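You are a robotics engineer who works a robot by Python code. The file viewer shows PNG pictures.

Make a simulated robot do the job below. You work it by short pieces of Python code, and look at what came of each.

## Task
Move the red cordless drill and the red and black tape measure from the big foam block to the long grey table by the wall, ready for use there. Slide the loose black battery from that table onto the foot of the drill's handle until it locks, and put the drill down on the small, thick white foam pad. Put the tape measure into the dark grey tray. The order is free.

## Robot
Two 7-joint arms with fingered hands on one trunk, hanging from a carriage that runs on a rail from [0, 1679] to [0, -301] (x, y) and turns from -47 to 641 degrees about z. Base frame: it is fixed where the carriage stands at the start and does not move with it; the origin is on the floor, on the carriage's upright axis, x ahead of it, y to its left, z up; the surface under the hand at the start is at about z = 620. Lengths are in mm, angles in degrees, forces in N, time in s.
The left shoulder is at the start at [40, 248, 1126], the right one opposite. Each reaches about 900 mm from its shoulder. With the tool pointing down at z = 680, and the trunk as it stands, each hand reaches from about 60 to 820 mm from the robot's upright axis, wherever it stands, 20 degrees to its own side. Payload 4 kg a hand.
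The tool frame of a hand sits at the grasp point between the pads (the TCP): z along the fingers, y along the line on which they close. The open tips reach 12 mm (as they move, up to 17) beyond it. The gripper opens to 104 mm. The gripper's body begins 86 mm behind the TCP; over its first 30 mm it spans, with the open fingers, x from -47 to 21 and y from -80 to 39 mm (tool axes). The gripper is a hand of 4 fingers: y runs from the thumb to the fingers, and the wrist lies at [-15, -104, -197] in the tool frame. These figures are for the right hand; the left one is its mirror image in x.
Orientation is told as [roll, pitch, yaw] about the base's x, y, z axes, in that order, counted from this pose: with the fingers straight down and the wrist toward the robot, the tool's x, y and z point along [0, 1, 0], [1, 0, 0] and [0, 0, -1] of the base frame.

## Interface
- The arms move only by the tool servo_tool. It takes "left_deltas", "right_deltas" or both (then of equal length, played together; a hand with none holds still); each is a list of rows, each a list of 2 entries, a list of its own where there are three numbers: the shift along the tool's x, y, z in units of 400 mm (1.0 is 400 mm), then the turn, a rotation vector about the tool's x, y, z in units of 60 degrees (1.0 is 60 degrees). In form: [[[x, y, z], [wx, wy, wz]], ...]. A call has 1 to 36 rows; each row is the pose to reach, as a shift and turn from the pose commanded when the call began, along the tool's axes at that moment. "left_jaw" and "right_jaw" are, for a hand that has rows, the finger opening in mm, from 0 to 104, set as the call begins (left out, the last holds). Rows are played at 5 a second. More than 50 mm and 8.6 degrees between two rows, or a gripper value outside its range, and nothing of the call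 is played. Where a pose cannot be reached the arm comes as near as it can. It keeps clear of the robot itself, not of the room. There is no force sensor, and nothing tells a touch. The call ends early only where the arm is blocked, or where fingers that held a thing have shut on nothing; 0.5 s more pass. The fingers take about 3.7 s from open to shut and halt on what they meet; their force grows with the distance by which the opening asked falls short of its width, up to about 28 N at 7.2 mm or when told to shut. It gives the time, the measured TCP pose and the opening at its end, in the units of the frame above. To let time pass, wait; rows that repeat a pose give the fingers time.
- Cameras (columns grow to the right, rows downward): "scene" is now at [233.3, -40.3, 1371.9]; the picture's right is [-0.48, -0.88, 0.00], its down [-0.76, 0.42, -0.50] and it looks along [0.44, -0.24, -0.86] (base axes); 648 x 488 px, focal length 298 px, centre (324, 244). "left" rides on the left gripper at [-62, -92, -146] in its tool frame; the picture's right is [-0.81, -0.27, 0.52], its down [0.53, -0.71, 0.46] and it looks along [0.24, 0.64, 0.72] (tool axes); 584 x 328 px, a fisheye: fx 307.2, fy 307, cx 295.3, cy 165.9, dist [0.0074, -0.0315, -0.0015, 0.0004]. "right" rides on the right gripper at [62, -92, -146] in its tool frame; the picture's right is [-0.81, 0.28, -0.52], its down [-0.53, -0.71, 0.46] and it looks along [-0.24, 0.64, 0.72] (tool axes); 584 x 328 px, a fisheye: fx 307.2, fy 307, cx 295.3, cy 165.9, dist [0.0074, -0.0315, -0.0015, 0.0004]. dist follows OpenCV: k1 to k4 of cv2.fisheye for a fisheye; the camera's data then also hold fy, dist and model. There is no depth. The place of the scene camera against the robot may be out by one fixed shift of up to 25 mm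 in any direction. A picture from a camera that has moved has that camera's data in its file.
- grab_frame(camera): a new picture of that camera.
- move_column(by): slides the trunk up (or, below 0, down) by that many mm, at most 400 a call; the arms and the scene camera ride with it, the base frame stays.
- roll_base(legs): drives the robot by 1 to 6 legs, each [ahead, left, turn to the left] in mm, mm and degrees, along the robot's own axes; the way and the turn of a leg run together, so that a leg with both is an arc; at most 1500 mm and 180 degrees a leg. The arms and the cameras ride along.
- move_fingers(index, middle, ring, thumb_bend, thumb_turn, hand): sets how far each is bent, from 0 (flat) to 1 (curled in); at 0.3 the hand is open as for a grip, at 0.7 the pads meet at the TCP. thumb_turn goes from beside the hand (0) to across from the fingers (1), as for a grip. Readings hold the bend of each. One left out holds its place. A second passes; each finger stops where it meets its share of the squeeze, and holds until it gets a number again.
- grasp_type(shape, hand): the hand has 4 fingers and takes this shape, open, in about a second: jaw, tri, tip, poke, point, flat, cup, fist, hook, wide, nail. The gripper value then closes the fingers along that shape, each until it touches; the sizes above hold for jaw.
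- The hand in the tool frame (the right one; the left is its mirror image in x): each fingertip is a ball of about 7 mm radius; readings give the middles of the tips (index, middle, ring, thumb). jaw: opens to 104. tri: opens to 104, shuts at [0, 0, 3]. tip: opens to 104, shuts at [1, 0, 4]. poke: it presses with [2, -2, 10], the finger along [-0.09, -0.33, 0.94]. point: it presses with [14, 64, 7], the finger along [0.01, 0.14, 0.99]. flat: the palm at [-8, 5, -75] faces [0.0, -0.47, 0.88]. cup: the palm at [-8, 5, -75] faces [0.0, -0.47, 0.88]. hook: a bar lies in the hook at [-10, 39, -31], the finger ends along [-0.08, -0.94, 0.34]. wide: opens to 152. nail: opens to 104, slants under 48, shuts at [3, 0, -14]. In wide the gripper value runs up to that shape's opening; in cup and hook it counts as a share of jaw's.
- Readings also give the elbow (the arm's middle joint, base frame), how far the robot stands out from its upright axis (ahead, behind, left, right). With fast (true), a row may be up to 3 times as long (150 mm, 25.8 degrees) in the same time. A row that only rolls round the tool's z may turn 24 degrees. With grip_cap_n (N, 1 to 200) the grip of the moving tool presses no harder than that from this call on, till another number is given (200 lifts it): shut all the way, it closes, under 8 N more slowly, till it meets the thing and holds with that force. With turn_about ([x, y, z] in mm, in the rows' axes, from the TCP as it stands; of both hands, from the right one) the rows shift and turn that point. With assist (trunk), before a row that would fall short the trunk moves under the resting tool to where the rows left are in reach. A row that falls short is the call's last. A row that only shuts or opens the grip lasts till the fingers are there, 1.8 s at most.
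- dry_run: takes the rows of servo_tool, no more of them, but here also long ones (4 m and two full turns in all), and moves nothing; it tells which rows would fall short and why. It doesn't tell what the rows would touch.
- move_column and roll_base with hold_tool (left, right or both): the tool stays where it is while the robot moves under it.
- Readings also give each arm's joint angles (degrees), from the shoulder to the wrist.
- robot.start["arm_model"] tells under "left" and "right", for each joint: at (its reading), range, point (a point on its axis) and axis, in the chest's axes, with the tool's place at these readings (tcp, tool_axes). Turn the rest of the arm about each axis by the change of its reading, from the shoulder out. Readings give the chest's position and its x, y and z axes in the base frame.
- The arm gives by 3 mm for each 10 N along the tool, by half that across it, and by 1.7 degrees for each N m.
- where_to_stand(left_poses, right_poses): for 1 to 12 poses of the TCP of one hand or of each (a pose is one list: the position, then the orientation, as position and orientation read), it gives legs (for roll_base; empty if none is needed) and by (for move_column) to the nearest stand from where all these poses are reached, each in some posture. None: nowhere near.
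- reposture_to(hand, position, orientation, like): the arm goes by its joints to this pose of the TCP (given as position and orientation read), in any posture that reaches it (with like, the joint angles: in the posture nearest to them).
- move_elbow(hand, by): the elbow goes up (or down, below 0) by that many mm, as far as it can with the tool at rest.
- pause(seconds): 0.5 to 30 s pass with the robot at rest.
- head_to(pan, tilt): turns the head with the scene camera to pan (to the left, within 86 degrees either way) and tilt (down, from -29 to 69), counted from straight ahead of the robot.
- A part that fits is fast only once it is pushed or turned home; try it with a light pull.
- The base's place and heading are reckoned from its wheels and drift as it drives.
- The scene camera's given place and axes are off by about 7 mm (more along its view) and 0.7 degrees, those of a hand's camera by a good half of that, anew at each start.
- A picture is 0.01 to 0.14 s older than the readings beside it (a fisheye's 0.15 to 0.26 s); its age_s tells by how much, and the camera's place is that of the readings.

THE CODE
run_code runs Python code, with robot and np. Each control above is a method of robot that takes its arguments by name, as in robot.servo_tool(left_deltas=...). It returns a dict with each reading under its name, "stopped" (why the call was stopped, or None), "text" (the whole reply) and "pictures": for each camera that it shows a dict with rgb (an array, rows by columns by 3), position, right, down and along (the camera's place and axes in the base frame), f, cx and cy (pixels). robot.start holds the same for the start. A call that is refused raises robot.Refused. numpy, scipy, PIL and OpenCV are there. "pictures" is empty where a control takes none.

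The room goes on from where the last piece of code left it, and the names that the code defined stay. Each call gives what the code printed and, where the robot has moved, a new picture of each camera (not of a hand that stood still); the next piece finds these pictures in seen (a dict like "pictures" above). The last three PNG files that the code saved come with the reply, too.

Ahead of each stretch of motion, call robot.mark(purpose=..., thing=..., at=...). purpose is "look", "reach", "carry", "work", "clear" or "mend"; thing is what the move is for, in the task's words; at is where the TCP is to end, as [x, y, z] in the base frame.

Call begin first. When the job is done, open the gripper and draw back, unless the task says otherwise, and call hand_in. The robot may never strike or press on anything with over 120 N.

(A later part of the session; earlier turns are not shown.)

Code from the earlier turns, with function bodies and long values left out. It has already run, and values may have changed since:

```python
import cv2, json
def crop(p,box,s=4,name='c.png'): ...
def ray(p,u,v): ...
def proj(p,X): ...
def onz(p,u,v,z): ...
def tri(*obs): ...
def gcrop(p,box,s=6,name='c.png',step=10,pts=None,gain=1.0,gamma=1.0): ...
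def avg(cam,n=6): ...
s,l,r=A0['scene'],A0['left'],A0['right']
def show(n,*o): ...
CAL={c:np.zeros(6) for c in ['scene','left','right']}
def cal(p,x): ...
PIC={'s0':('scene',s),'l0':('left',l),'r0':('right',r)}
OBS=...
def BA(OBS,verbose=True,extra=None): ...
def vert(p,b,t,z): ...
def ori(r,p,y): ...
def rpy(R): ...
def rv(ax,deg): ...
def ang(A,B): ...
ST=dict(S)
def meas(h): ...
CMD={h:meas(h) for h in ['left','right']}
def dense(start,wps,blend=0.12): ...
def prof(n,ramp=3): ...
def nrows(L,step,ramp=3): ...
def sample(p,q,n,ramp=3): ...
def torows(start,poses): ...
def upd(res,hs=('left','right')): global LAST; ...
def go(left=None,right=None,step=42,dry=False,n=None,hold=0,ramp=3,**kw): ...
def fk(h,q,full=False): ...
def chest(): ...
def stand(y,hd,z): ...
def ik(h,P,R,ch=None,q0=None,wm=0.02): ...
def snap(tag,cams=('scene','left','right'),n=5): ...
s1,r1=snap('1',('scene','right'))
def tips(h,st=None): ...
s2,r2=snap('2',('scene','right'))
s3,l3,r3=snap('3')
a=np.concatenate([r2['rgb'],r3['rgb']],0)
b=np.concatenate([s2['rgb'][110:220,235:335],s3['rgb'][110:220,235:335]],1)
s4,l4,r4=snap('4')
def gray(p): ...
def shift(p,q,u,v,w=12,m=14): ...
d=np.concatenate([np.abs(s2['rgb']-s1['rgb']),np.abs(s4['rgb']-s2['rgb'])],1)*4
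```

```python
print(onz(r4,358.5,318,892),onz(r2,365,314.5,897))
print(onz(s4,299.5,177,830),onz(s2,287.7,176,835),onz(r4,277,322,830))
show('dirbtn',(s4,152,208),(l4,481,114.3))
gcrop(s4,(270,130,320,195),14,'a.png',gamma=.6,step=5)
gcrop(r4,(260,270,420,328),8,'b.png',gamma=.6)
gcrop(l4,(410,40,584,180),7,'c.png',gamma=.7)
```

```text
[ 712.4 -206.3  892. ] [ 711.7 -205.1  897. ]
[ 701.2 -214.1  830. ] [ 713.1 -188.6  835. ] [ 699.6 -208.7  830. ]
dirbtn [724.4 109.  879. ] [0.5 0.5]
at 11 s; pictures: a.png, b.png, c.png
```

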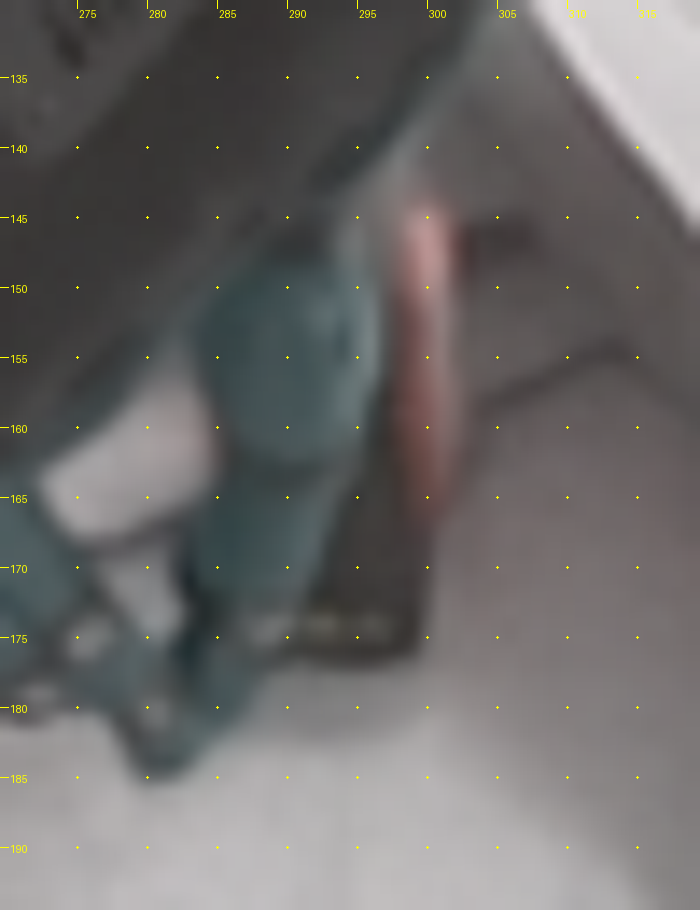

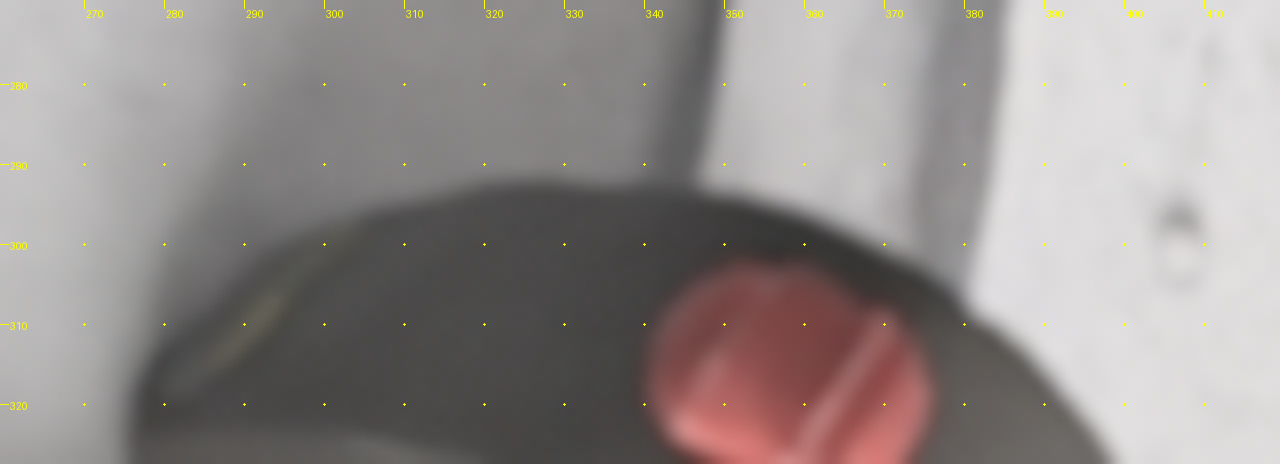

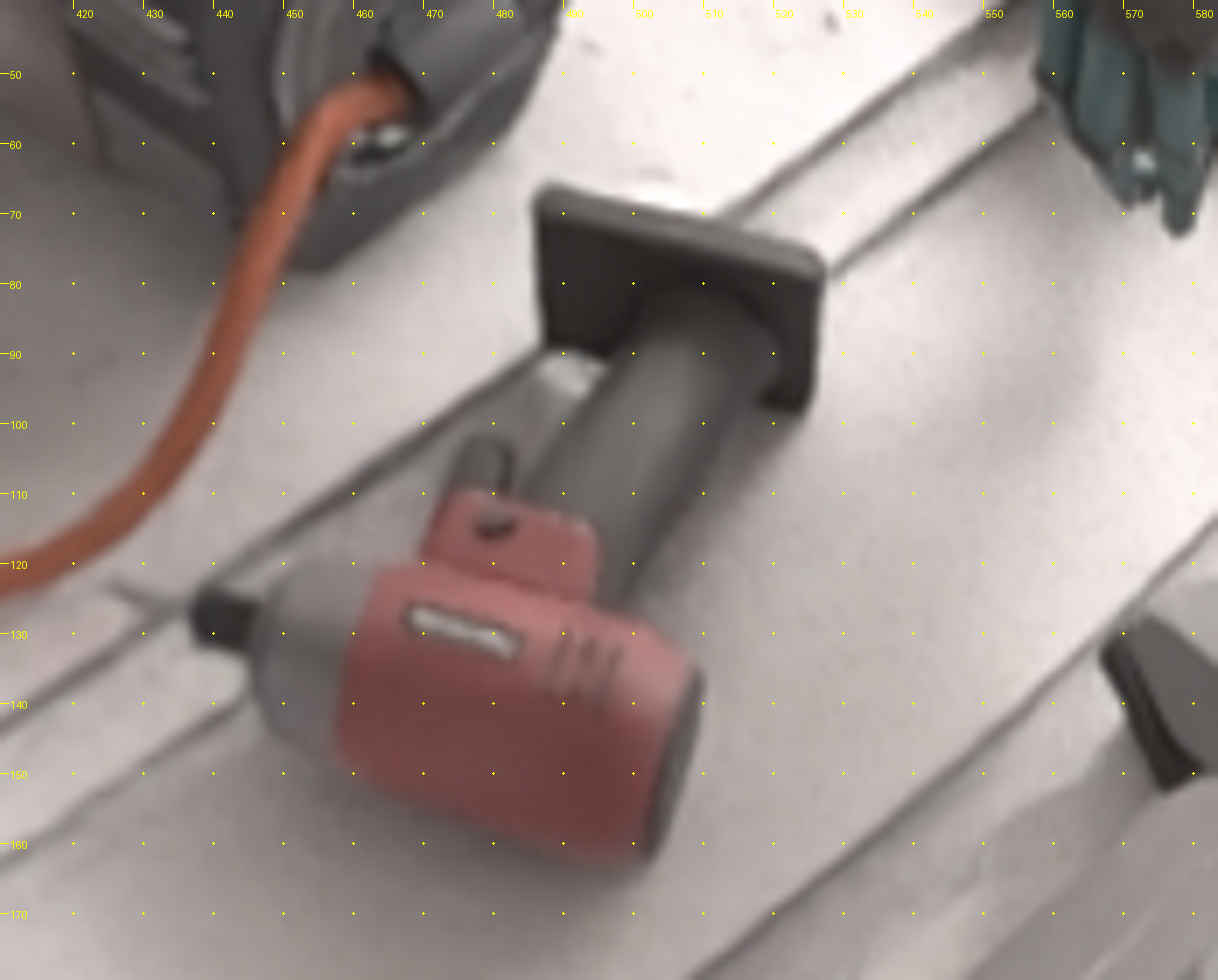

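```python
print(ik('right',[733,-214,860],ori(0,0,68)))
robot.mark(purpose='mend',thing='red and black tape measure',at=[733,-214,860])
go(right=[([676,-156,935],ori(0,0,86)),([733,-214,925],ori(0,0,68))],right_jaw=64,step=30)
s5,r5=snap('5',('scene','right'))
def tapemodel(c,yaw):
    R=rv([0,0,1],yaw); th=np.linspace(0,2*np.pi,30)
    return [np.stack([33*np.cos(th),0*th+w,33*np.sin(th)],1)@R.T+c for w in (-16,16)]+[[R@[-28,0,31]+c],[R@[0,-16,0]+c]]
M=tapemodel(np.array([738,-216.5,861]),-22)
gcrop(r5,(150,130,400,328),5,'a.png',gamma=.6,pts=M)
gcrop(s5,(250,90,350,200),8,'b.png',gamma=.6,pts=M)
```

```text
{'q': array([ 76.5,  15.7, -51.4,  23.6,  87.2, -76. , -68.9]), 'e': 0.1, 'm': 21.6, 'elbow': array([ 355.1, -310.9, 1069.6]), 'wrist': array([ 707.7, -316.4, 1057.3])}
t 13.2 stopped None chest [0.6, 0.5, 1125.7] [-0.4, 1.7, 0.1]
right [732.7, -215.7, 924.0] [0.1, 0.1, 68.2] open 63.3 bend [0.46, 0.46, 0.45, 0.45, 0.99] q [80.2, 16.5, -47.7, 27.0, 83.5, -81.5, -64.3] elbow [354.3, -317.7, 1092.6] err [-0.3 -1.7 -1. ] 0.24
at 13 s; pictures: scene, right, a.png, b.png
```

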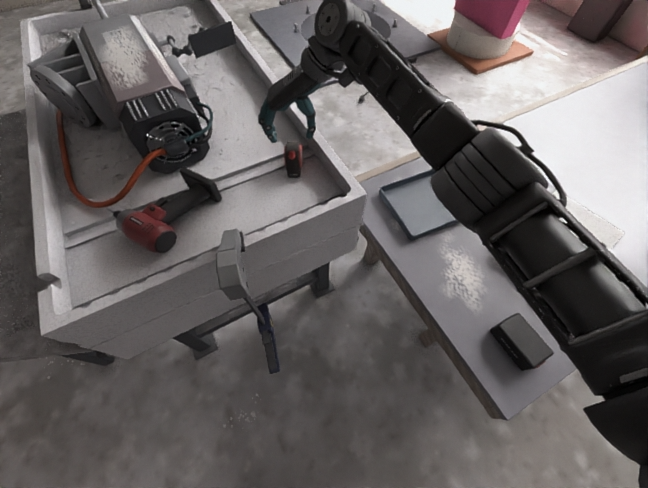

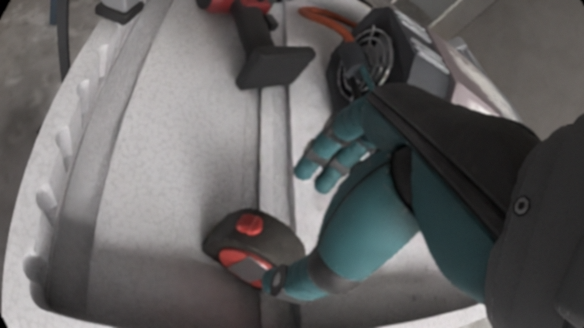

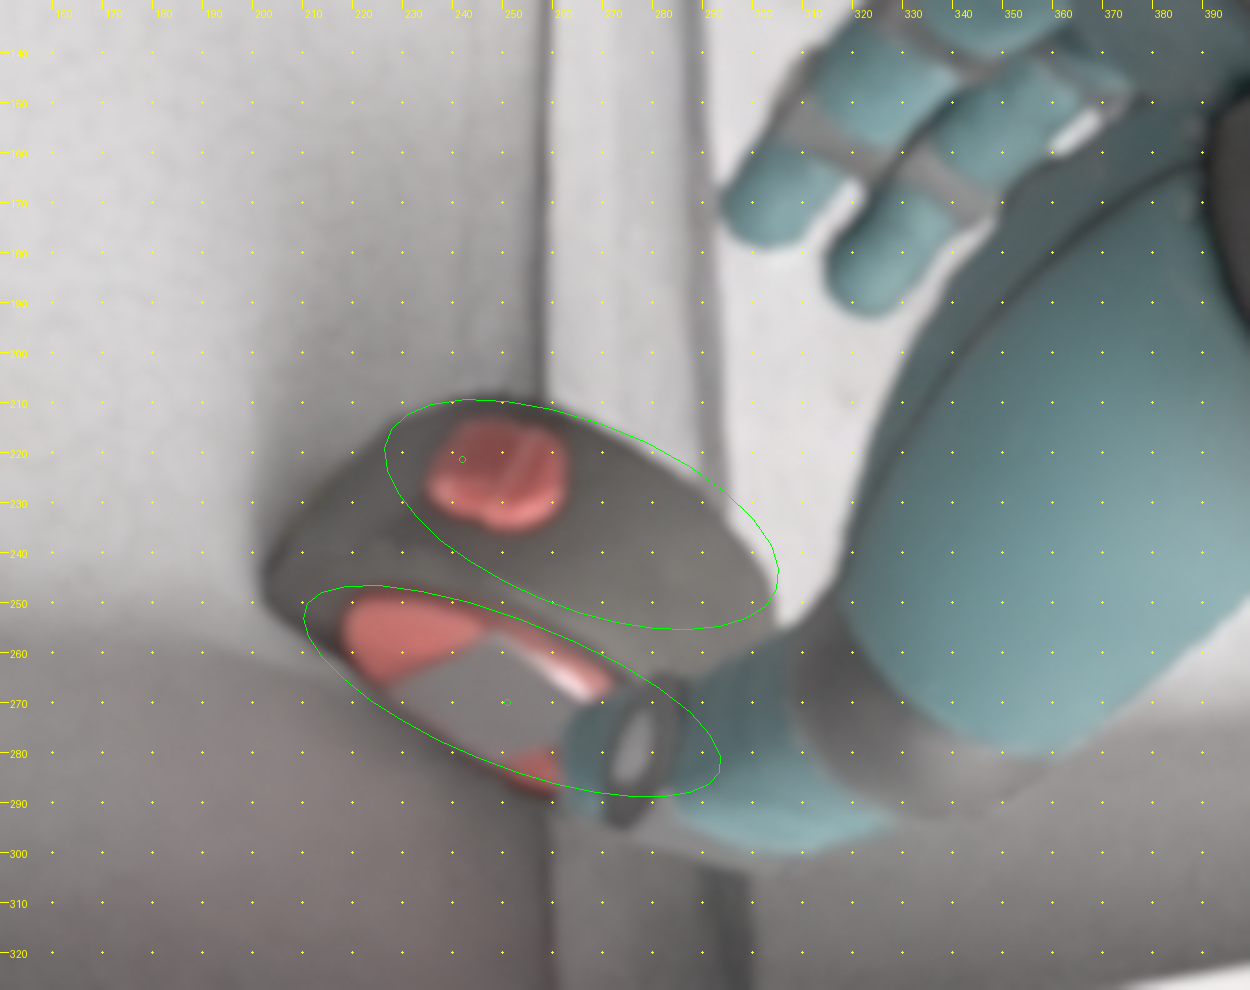

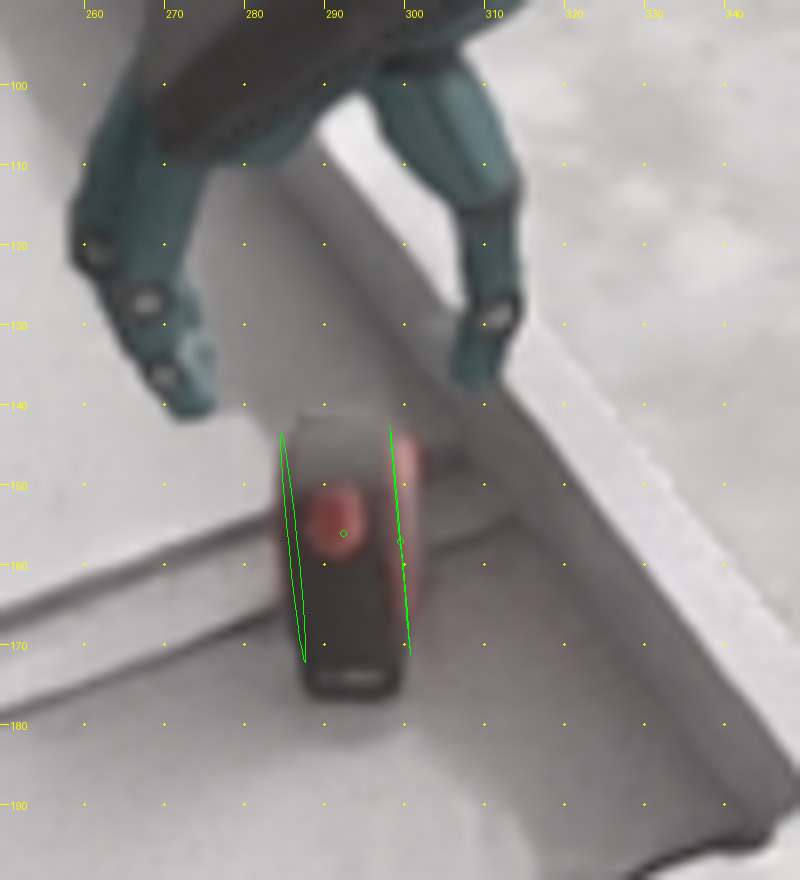

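```python
gcrop(r5,(190,0,330,100),9,'a.png',gamma=.45)
robot.mark(purpose='reach',thing='red and black tape measure',at=[733,-214,860])
go(right=[([733,-214,860],ori(0,0,65))],step=25)
```

```text
t 14.4 stopped None chest [0.5, 0.4, 1125.7] [-0.4, 1.7, 0.1]
right [732.5, -214.5, 859.8] [0.1, 0.0, 64.9] open 63.3 bend [0.46, 0.46, 0.45, 0.45, 0.99] q [73.4, 17.3, -46.9, 30.0, 81.9, -75.4, -63.0] elbow [348.5, -323.5, 1055.2] err [-0.5 -0.5 -0.2] 0.14
at 14 s; pictures: scene, right, a.png
```

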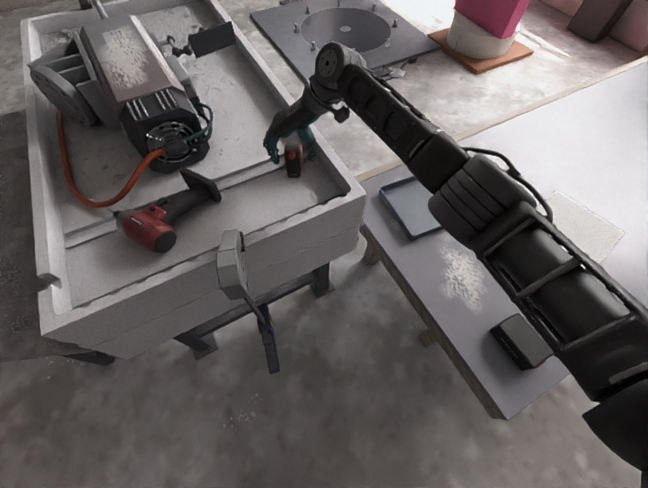

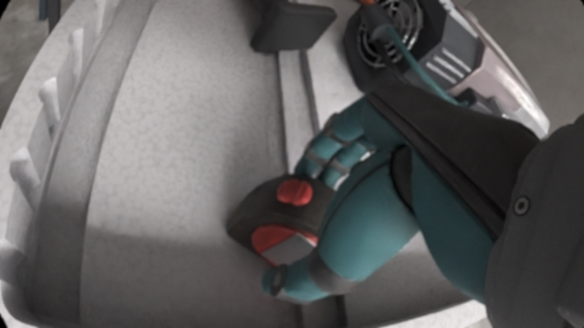

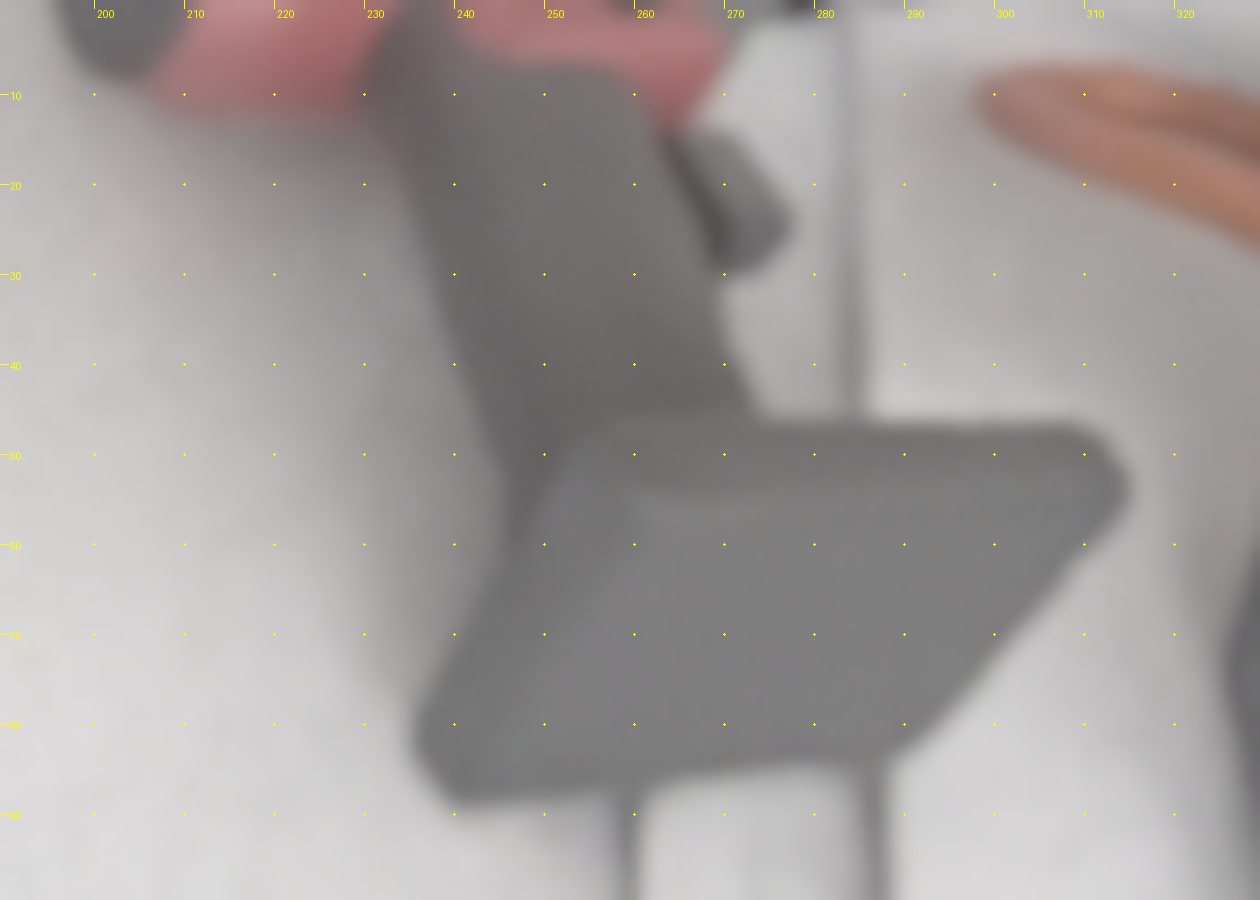

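```python
s6,r6=snap('6',('scene','right'))
go(right=[CMD['right']],n=1,right_jaw=0)
print(ST['right_fingertips'])
gcrop(r6,(230,0,350,70),10,'a.png',gamma=.45)
for y,hd,z in [(0,0,1126),(0,0,1050),(-150,0,1126),(-300,0,1126)]:
  for yaw in (65,40,10,-20):
    print(y,hd,z,yaw,ik('right',[575,-600,657],ori(0,0,yaw),stand(y,hd,z)))
```

```text
t 16.5 stopped None chest [0.7, 0.3, 1125.7] [-0.4, 1.7, 0.1]
right [732.9, -215.1, 861.0] [0.1, 0.0, 65.0] open 23.2 bend [0.61, 0.62, 0.64, 0.58, 1.0] q [73.5, 17.3, -46.9, 30.0, 81.9, -75.5, -63.1] elbow [347.2, -322.9, 1054.4] err [-0.1 -1.1  1. ] 0.1
[[4.5, 19.5, 2.7], [-11.0, 18.2, 4.6], [-27.2, 15.6, -0.3], [2.1, -21.6, 3.8]]
0 0 1126 65 {'q': array([  55.7,   41.3,  -33.9,   10.5,   90.7,  -77.3, -112. ]), 'e': 41.4, 'm': 8.5, 'elbow': array([ 265.1, -449.6, 1003.4]), 'wrist': array([ 509.1, -667.4,  870.8])}
0 0 1126 40 {'q': array([ 53.1,  41. , -23.5,  10.7,  85.9, -66.7, -93.7]), 'e': 8.4, 'm': 8.7, 'elbow': array([ 259.3, -451.8,  996.6]), 'wrist': array([ 497.8, -671.4,  857.4])}
0 0 1126 10 {'q': array([ 25.9,  45.4,  -8.2,  48.9,  69.9, -51.5, -44. ]), 'e': 0.0, 'm': 46.9, 'elbow': array([ 168.1, -476.3,  931.5]), 'wrist': array([ 474.8, -632.9,  854.3])}
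0 0 1126 -20 {'q': array([ 25.6,  57.8, -34.8,  63.4,  52.4, -37.8,  21.6]), 'e': 0.0, 'm': 61.4, 'elbow': array([ 143.9, -513.5,  967.4]), 'wrist': array([ 471.7, -578.4,  854.3])}
0 0 1050 65 {'q': array([  62.2,   42.3,  -24. ,   10.5,   77.1,  -85.6, -108.5]), 'e': 21.4, 'm': 8.5, 'elbow': array([ 272.9, -457.4,  959.1]), 'wrist': array([ 525.5, -683.5,  861.1])}
0 0 1050 40 {'q': array([ 44.6,  50. , -22.4,  35.4,  87.2, -72.1, -77.1]), 'e': 0.0, 'm': 33.4, 'elbow': array([ 213.1, -489.2,  915. ]), 'wrist': array([ 504.6, -678.6,  854.3])}
0 0 1050 10 {'q': array([ 24.4,  55.9, -14.3,  61.5,  75.4, -54.2, -32.5]), 'e': 0.0, 'm': 59.5, 'elbow': array([ 145. , -512.6,  890.8]), 'wrist': array([ 474.8, -632.9,  854.3])}
0 0 1050 -20 {'q': array([ 23.8,  63.9, -28.5,  73.8,  53.4, -46.6,  23.8]), 'e': 0.0, 'm': 68.4, 'elbow': array([ 127.6, -533.2,  918.1]), 'wrist': array([ 471.7, -578.4,  854.3])}
-150 0 1126 65 {'q': array([ 39.3,  42.8, -32.3,  45.1,  91.4, -72. , -87.4]), 'e': 0.0, 'm': 43.0, 'elbow': array([ 218. , -606.7,  949.6]), 'wrist': array([ 544.5, -701. ,  854.3])}
-150 0 1126 40 {'q': array([ 24.8,  46.3, -22.2,  63.7,  81.3, -57.2, -56.2]), 'e': 0.0, 'm': 57.8, 'elbow': array([ 163.5, -624.9,  926.9]), 'wrist': array([ 504.7, -678.6,  854.3])}
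-150 0 1126 10 {'q': array([ 24.1,  57.5, -39.1,  78.2,  62.9, -37.6,  -0.8]), 'e': 0.0, 'm': 65.8, 'elbow': array([ 139.8, -661.4,  961.5]), 'wrist': array([ 474.8, -632.9,  854.3])}
-150 0 1126 -20 {'q': array([ 26.4,  57.3, -45.4,  84.8,  31.2, -48.2,  53.7]), 'e': 0.0, 'm': 59.2, 'elbow': array([ 145.6, -659.5,  962.1]), 'wrist': array([ 471.7, -578.4,  854.3])}
-300 0 1126 65 {'q': array([ 34.1,  41.7, -40.2,  68.7,  85.7, -61.1, -64.1]), 'e': 0.0, 'm': 53.9, 'elbow': array([ 202.7, -749.4,  927.7]), 'wrist': array([ 544.5, -701. ,  854.3])}
-300 0 1126 40 {'q': array([ 27.8,  46.5, -40.4,  81.1,  69.9, -47.2, -28.2]), 'e': 0.0, 'm': 62.9, 'elbow': array([ 171.6, -770.1,  926.6]), 'wrist': array([ 504.7, -678.6,  854.3])}
-300 0 1126 10 {'q': array([ 29. ,  50.3, -49.5,  90.6,  38.1, -45. ,  28.6]), 'e': 0.0, 'm': 53.4, 'elbow': array([ 166.7, -782.9,  938.5]), 'wrist': array([ 474.8, -632.9,  854.3])}
-300 0 1126 -20 {'q': array([ 31.3,  46.1, -53.5,  92.8,  18.2, -63.2,  67.8]), 'e': 0.0, 'm': 51.2, 'elbow': array([ 181.6, -765.2,  928.1]), 'wrist': array([ 471.7, -578.4,  854.3])}
at 17 s; pictures: scene, right, a.png
```

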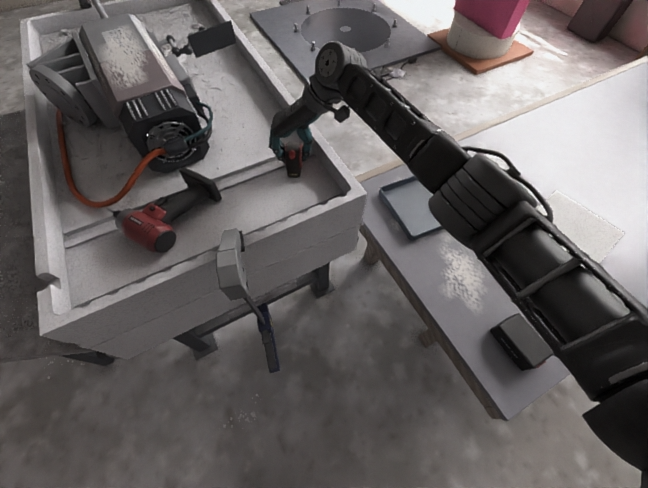

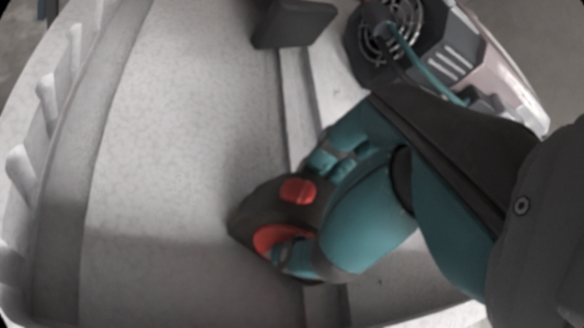

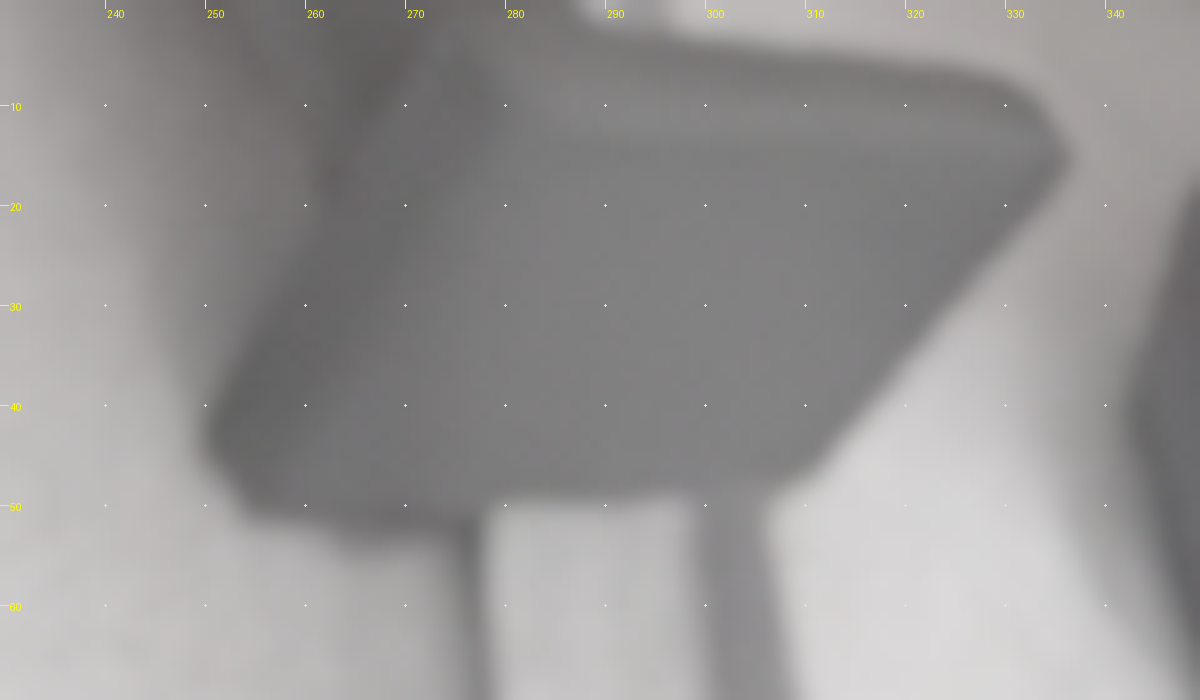

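```python
robot.mark(purpose='carry',thing='red and black tape measure',at=[580,-605,657])
go(right=[([725,-215,975],ori(0,0,63)),([640,-470,960],ori(0,0,28)),([580,-605,800],ori(0,0,0)),([580,-605,715],ori(0,0,0))],step=45)
s7,r7=snap('7',('scene','right'))
print(ST['right_fingertips'])
gcrop(r7,(0,0,584,328),2,'a.png',gamma=.6,step=20)
gcrop(s7,(360,140,520,260),7,'b.png',gamma=.6)
```

```text
t 20.6 stopped None chest [0.3, 0.6, 1125.7] [-0.4, 1.7, 0.1]
right [579.0, -605.0, 715.3] [-0.1, 0.3, 0.2] open 20.5 bend [0.62, 0.62, 0.63, 0.58, 1.0] q [33.9, 64.4, -41.9, 62.1, 82.7, -40.0, -15.3] elbow [147.9, -531.7, 1008.1] err [-1.   0.   0.3] 0.37
[[6.2, 17.9, 4.3], [-11.0, 18.2, 4.6], [-27.4, 16.7, 0.7], [-0.5, -23.1, 3.9]]
at 21 s; pictures: scene, right, a.png, b.png
```

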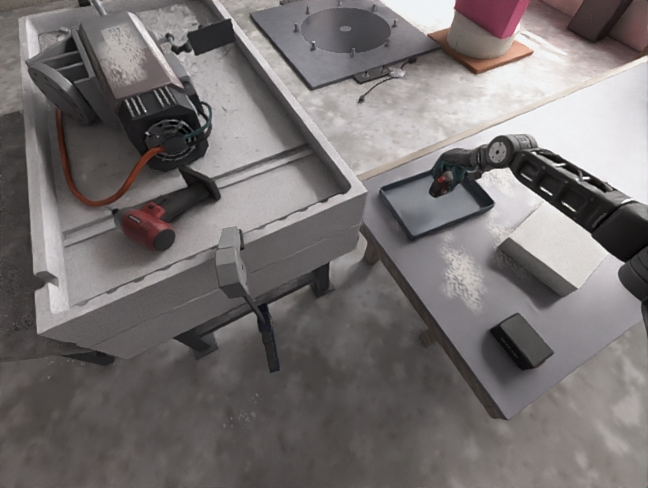

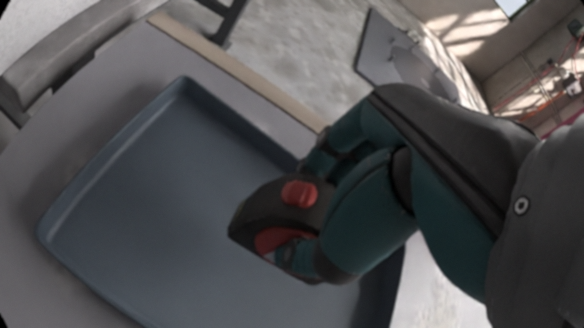

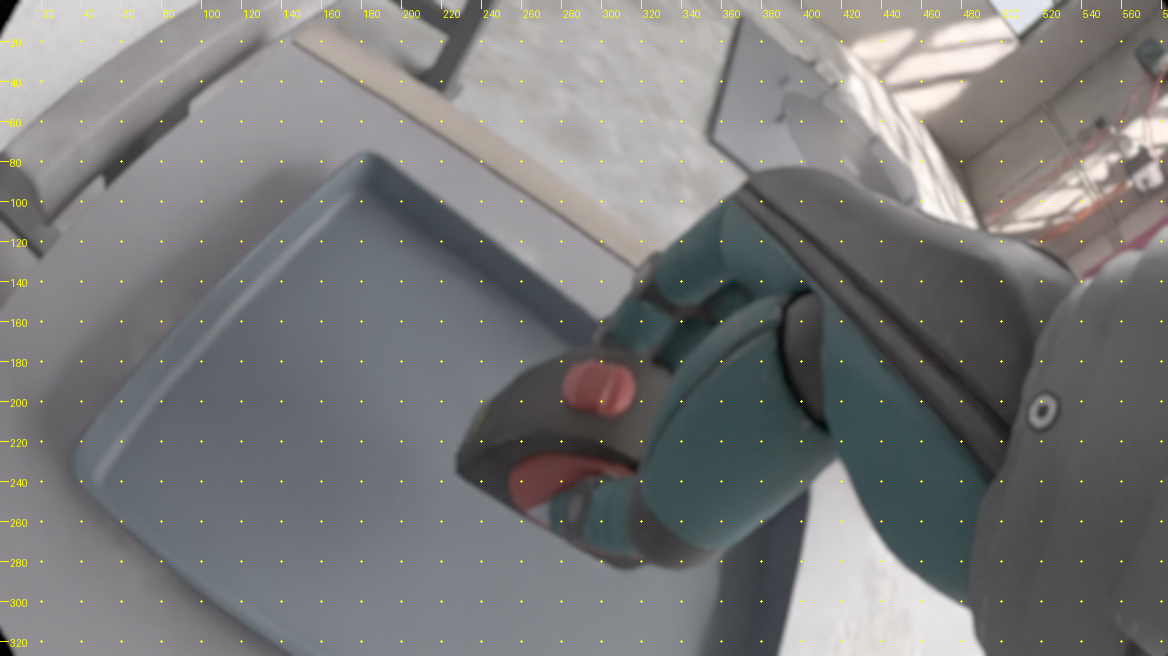

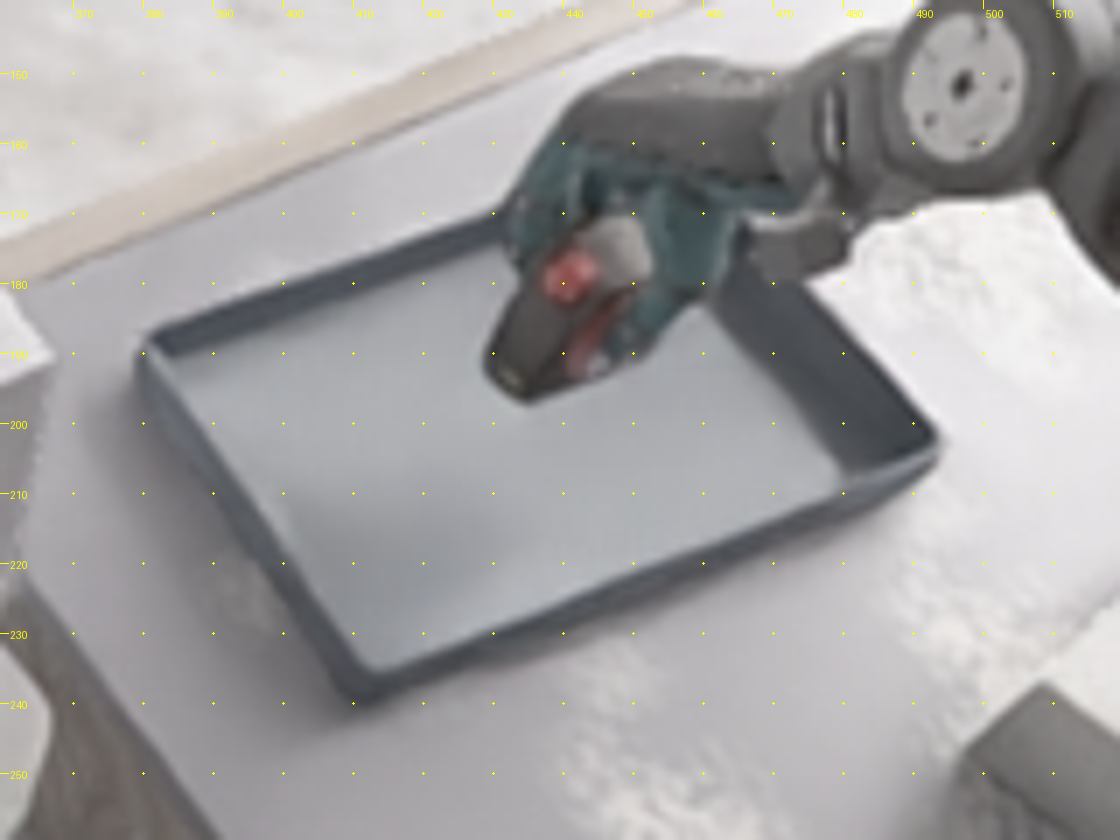

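```python
OBS['tray1'].append(('r7',184,76)); OBS['tray2'].append(('r7',36,232))
OBS['tcorner']=[('r7',145,20),('r0',198.5,155)]
OBS['tapebtn7']=[('r7',299,193),('s7',441,178.7)]
OBS['plate']=[('r7',352.5,68),('s0',311,89.5)]
X=BA(OBS)
s7,r7=cal(PIC['s7'][1],CAL['scene']),cal(PIC['r7'][1],CAL['right'])
show('tape corner',(s7,434.5,197.5),(r7,227,234))
print(onz(r7,182,97,625),onz(r7,48,240,625),onz(s7,480,207,625))
```

```text
scene [-10.83, 5.35, -6.96, -0.46, -0.16, -0.6]
left [-0.01, 0.75, 0.86, 0.0, -0.1, 0.16]
right [1.58, 0.18, -0.29, -0.16, -0.02, 0.08]
dirbtn [726.4 111.2 881.7] [[-0.1, -0.0], [0.0, -0.1], [0.0, 0.2]]
cap [649.4 110.2 862.4] [[0.2, -0.2], [0.2, -0.5], [0.0, 0.5]]
tapebtn [ 656.  -157.4  892.9] [[-0.1, -0.2], [-0.1, 0.2]]
label [699.7 143.3 892.4] [[-0.0, 0.1], [-0.0, -0.1]]
bit [794.2 203.9 861. ] [[-0.0, 0.0], [-0.0, -0.0]]
blockR [ 553.6 -305.2  879.5] [[-0.1, -0.2], [-0.1, 0.2]]
blockRb [ 551.4 -303.9  626.2] [[0.2, 0.3], [0.1, -0.2]]
screw1 [488.5  -8.1 927.1] [[-0.0, -0.0], [-0.0, 0.0]]
screw2 [468.9  -2.7 907.2] [[-0.1, -0.3], [-0.2, 0.3]]
clampend [364.   46.1 442.4] [[0.6, 0.2], [-0.0, -0.4], [-0.2, -0.0]]
footplate [ 674.6 -326.2    5.6] [[-0.1, -0.2], [-0.1, 0.2]]
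tray1 [ 694.  -477.1  648. ] [[-0.1, 0.4], [0.1, 0.2], [0.1, -0.1]]
tray2 [ 502.  -460.7  643.9] [[-0.1, 0.1], [0.2, -0.1], [-0.0, 0.0]]
blockL [553.6 332.5 876.7] [[-0.0, 0.2], [0.0, -0.2]]
tcorner [ 767.9 -374.   616.9] [[0.1, -0.0], [-0.3, 0.1]]
tapebtn7 [ 583.1 -592.   737.4] [[0.0, -0.0], [0.0, 0.1]]
plate [2127.  -937.6   20.9] [[-0.1, 0.0], [0.0, -0.1]]
tape corner [ 565.2 -576.6  683.3] [0.2 0.2]
[ 689.9 -484.4  625. ] [ 504.6 -465.8  625. ] [ 496.1 -724.7  625. ]
at 21 s; pictures: none, as the robot has not moved
```

```python
go(right=[([580,-605,652],ori(0,0,0))],step=18)
s8,r8=snap('8',('scene','right'))
print(ST['right_fingertips'],shift(r7,r8,299,193,14,8),shift(r7,r8,255,238,20,8))
gcrop(r8,(180,130,400,328),5,'a.png',gamma=.6)
gcrop(s8,(390,150,490,240),9,'b.png',gamma=.6)
```

```text
t 22.2 stopped None chest [-0.0, -0.1, 1125.4] [-0.4, 1.7, 0.1]
right [582.7, -608.4, 660.4] [-0.1, -0.4, -0.2] open 20.4 bend [0.62, 0.62, 0.63, 0.57, 1.0] q [33.0, 57.4, -40.9, 52.4, 84.5, -36.0, -23.5] elbow [162.2, -512.3, 977.2] err [ 2.7 -3.4  8.4] 0.46
[[6.2, 17.9, 4.3], [-10.2, 17.5, 4.2], [-28.4, 16.3, 0.2], [-0.7, -23.4, 3.0]] [-0.9, -1.0, 0.96] [-8.0, 2.6, 0.78]
at 22 s; pictures: scene, right, a.png, b.png
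```

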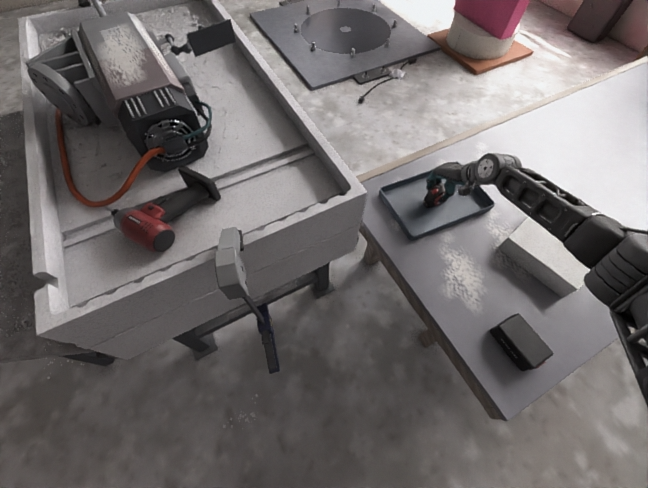

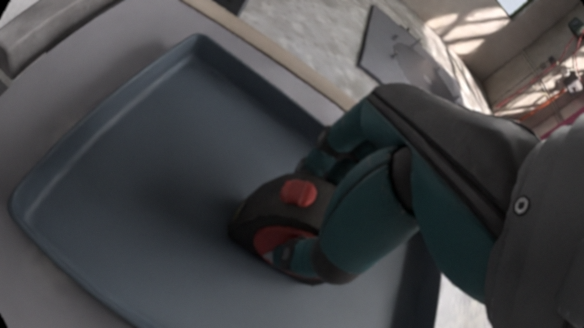

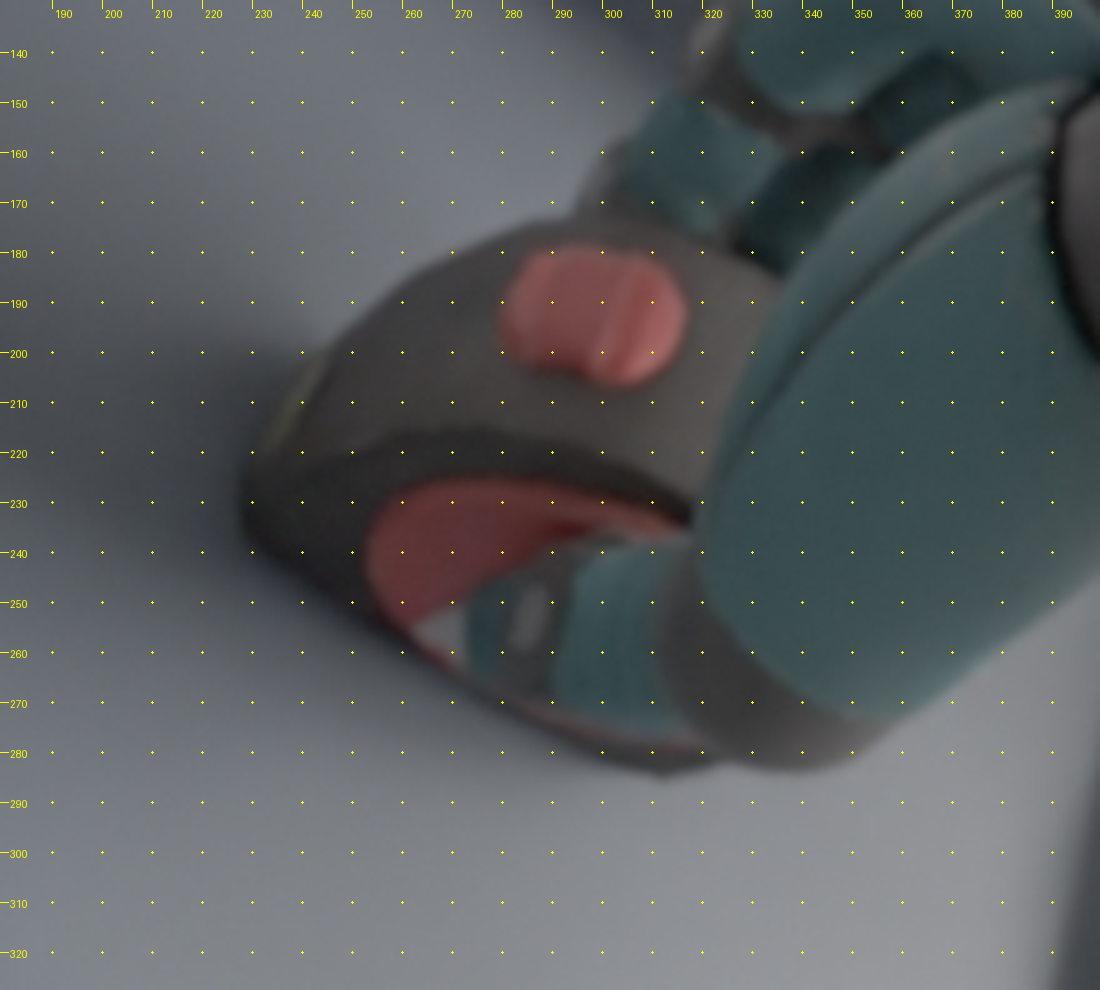

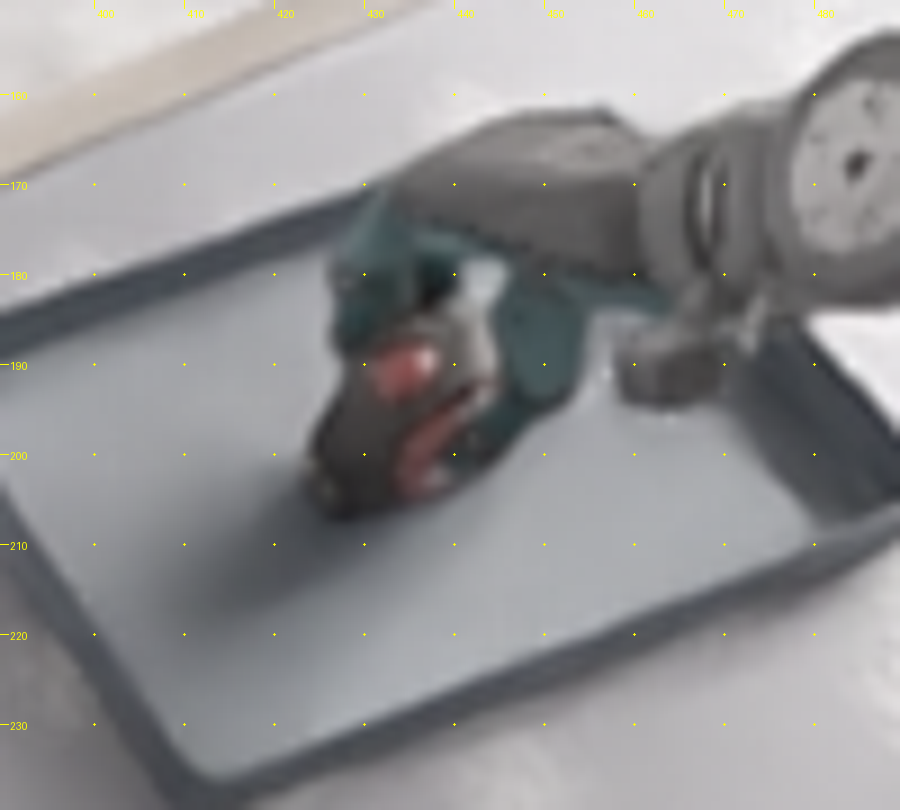

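```python
robot.mark(purpose='clear',thing='red and black tape measure',at=[581,-607,660])
go(right=[([581.5,-607,660],ori(0,0,0))],n=2,hold=3,right_jaw=66)
s9,l9,r9=snap('9')
gcrop(l9,(410,40,584,180),7,'a.png',gamma=.6)
gcrop(s9,(95,150,235,265),9,'b.png',gamma=.6)
print(shift(s,s9,150,215),shift(l,l9,480,125))
```

```text
t 23.5 stopped None chest [-0.0, 1.0, 1126.5] [-0.4, 1.7, 0.1]
right [581.8, -607.0, 661.3] [0.0, 0.0, 0.1] open 64.7 bend [0.45, 0.44, 0.45, 0.46, 1.0] q [33.2, 57.4, -40.8, 52.0, 84.6, -36.5, -23.8] elbow [163.8, -511.9, 978.4] err [0.3 0.  1.3] 0.1
[0.0, -0.0, 0.97] [-0.0, 0.0, 1.0]
at 24 s; pictures: scene, right, a.png, b.png
```

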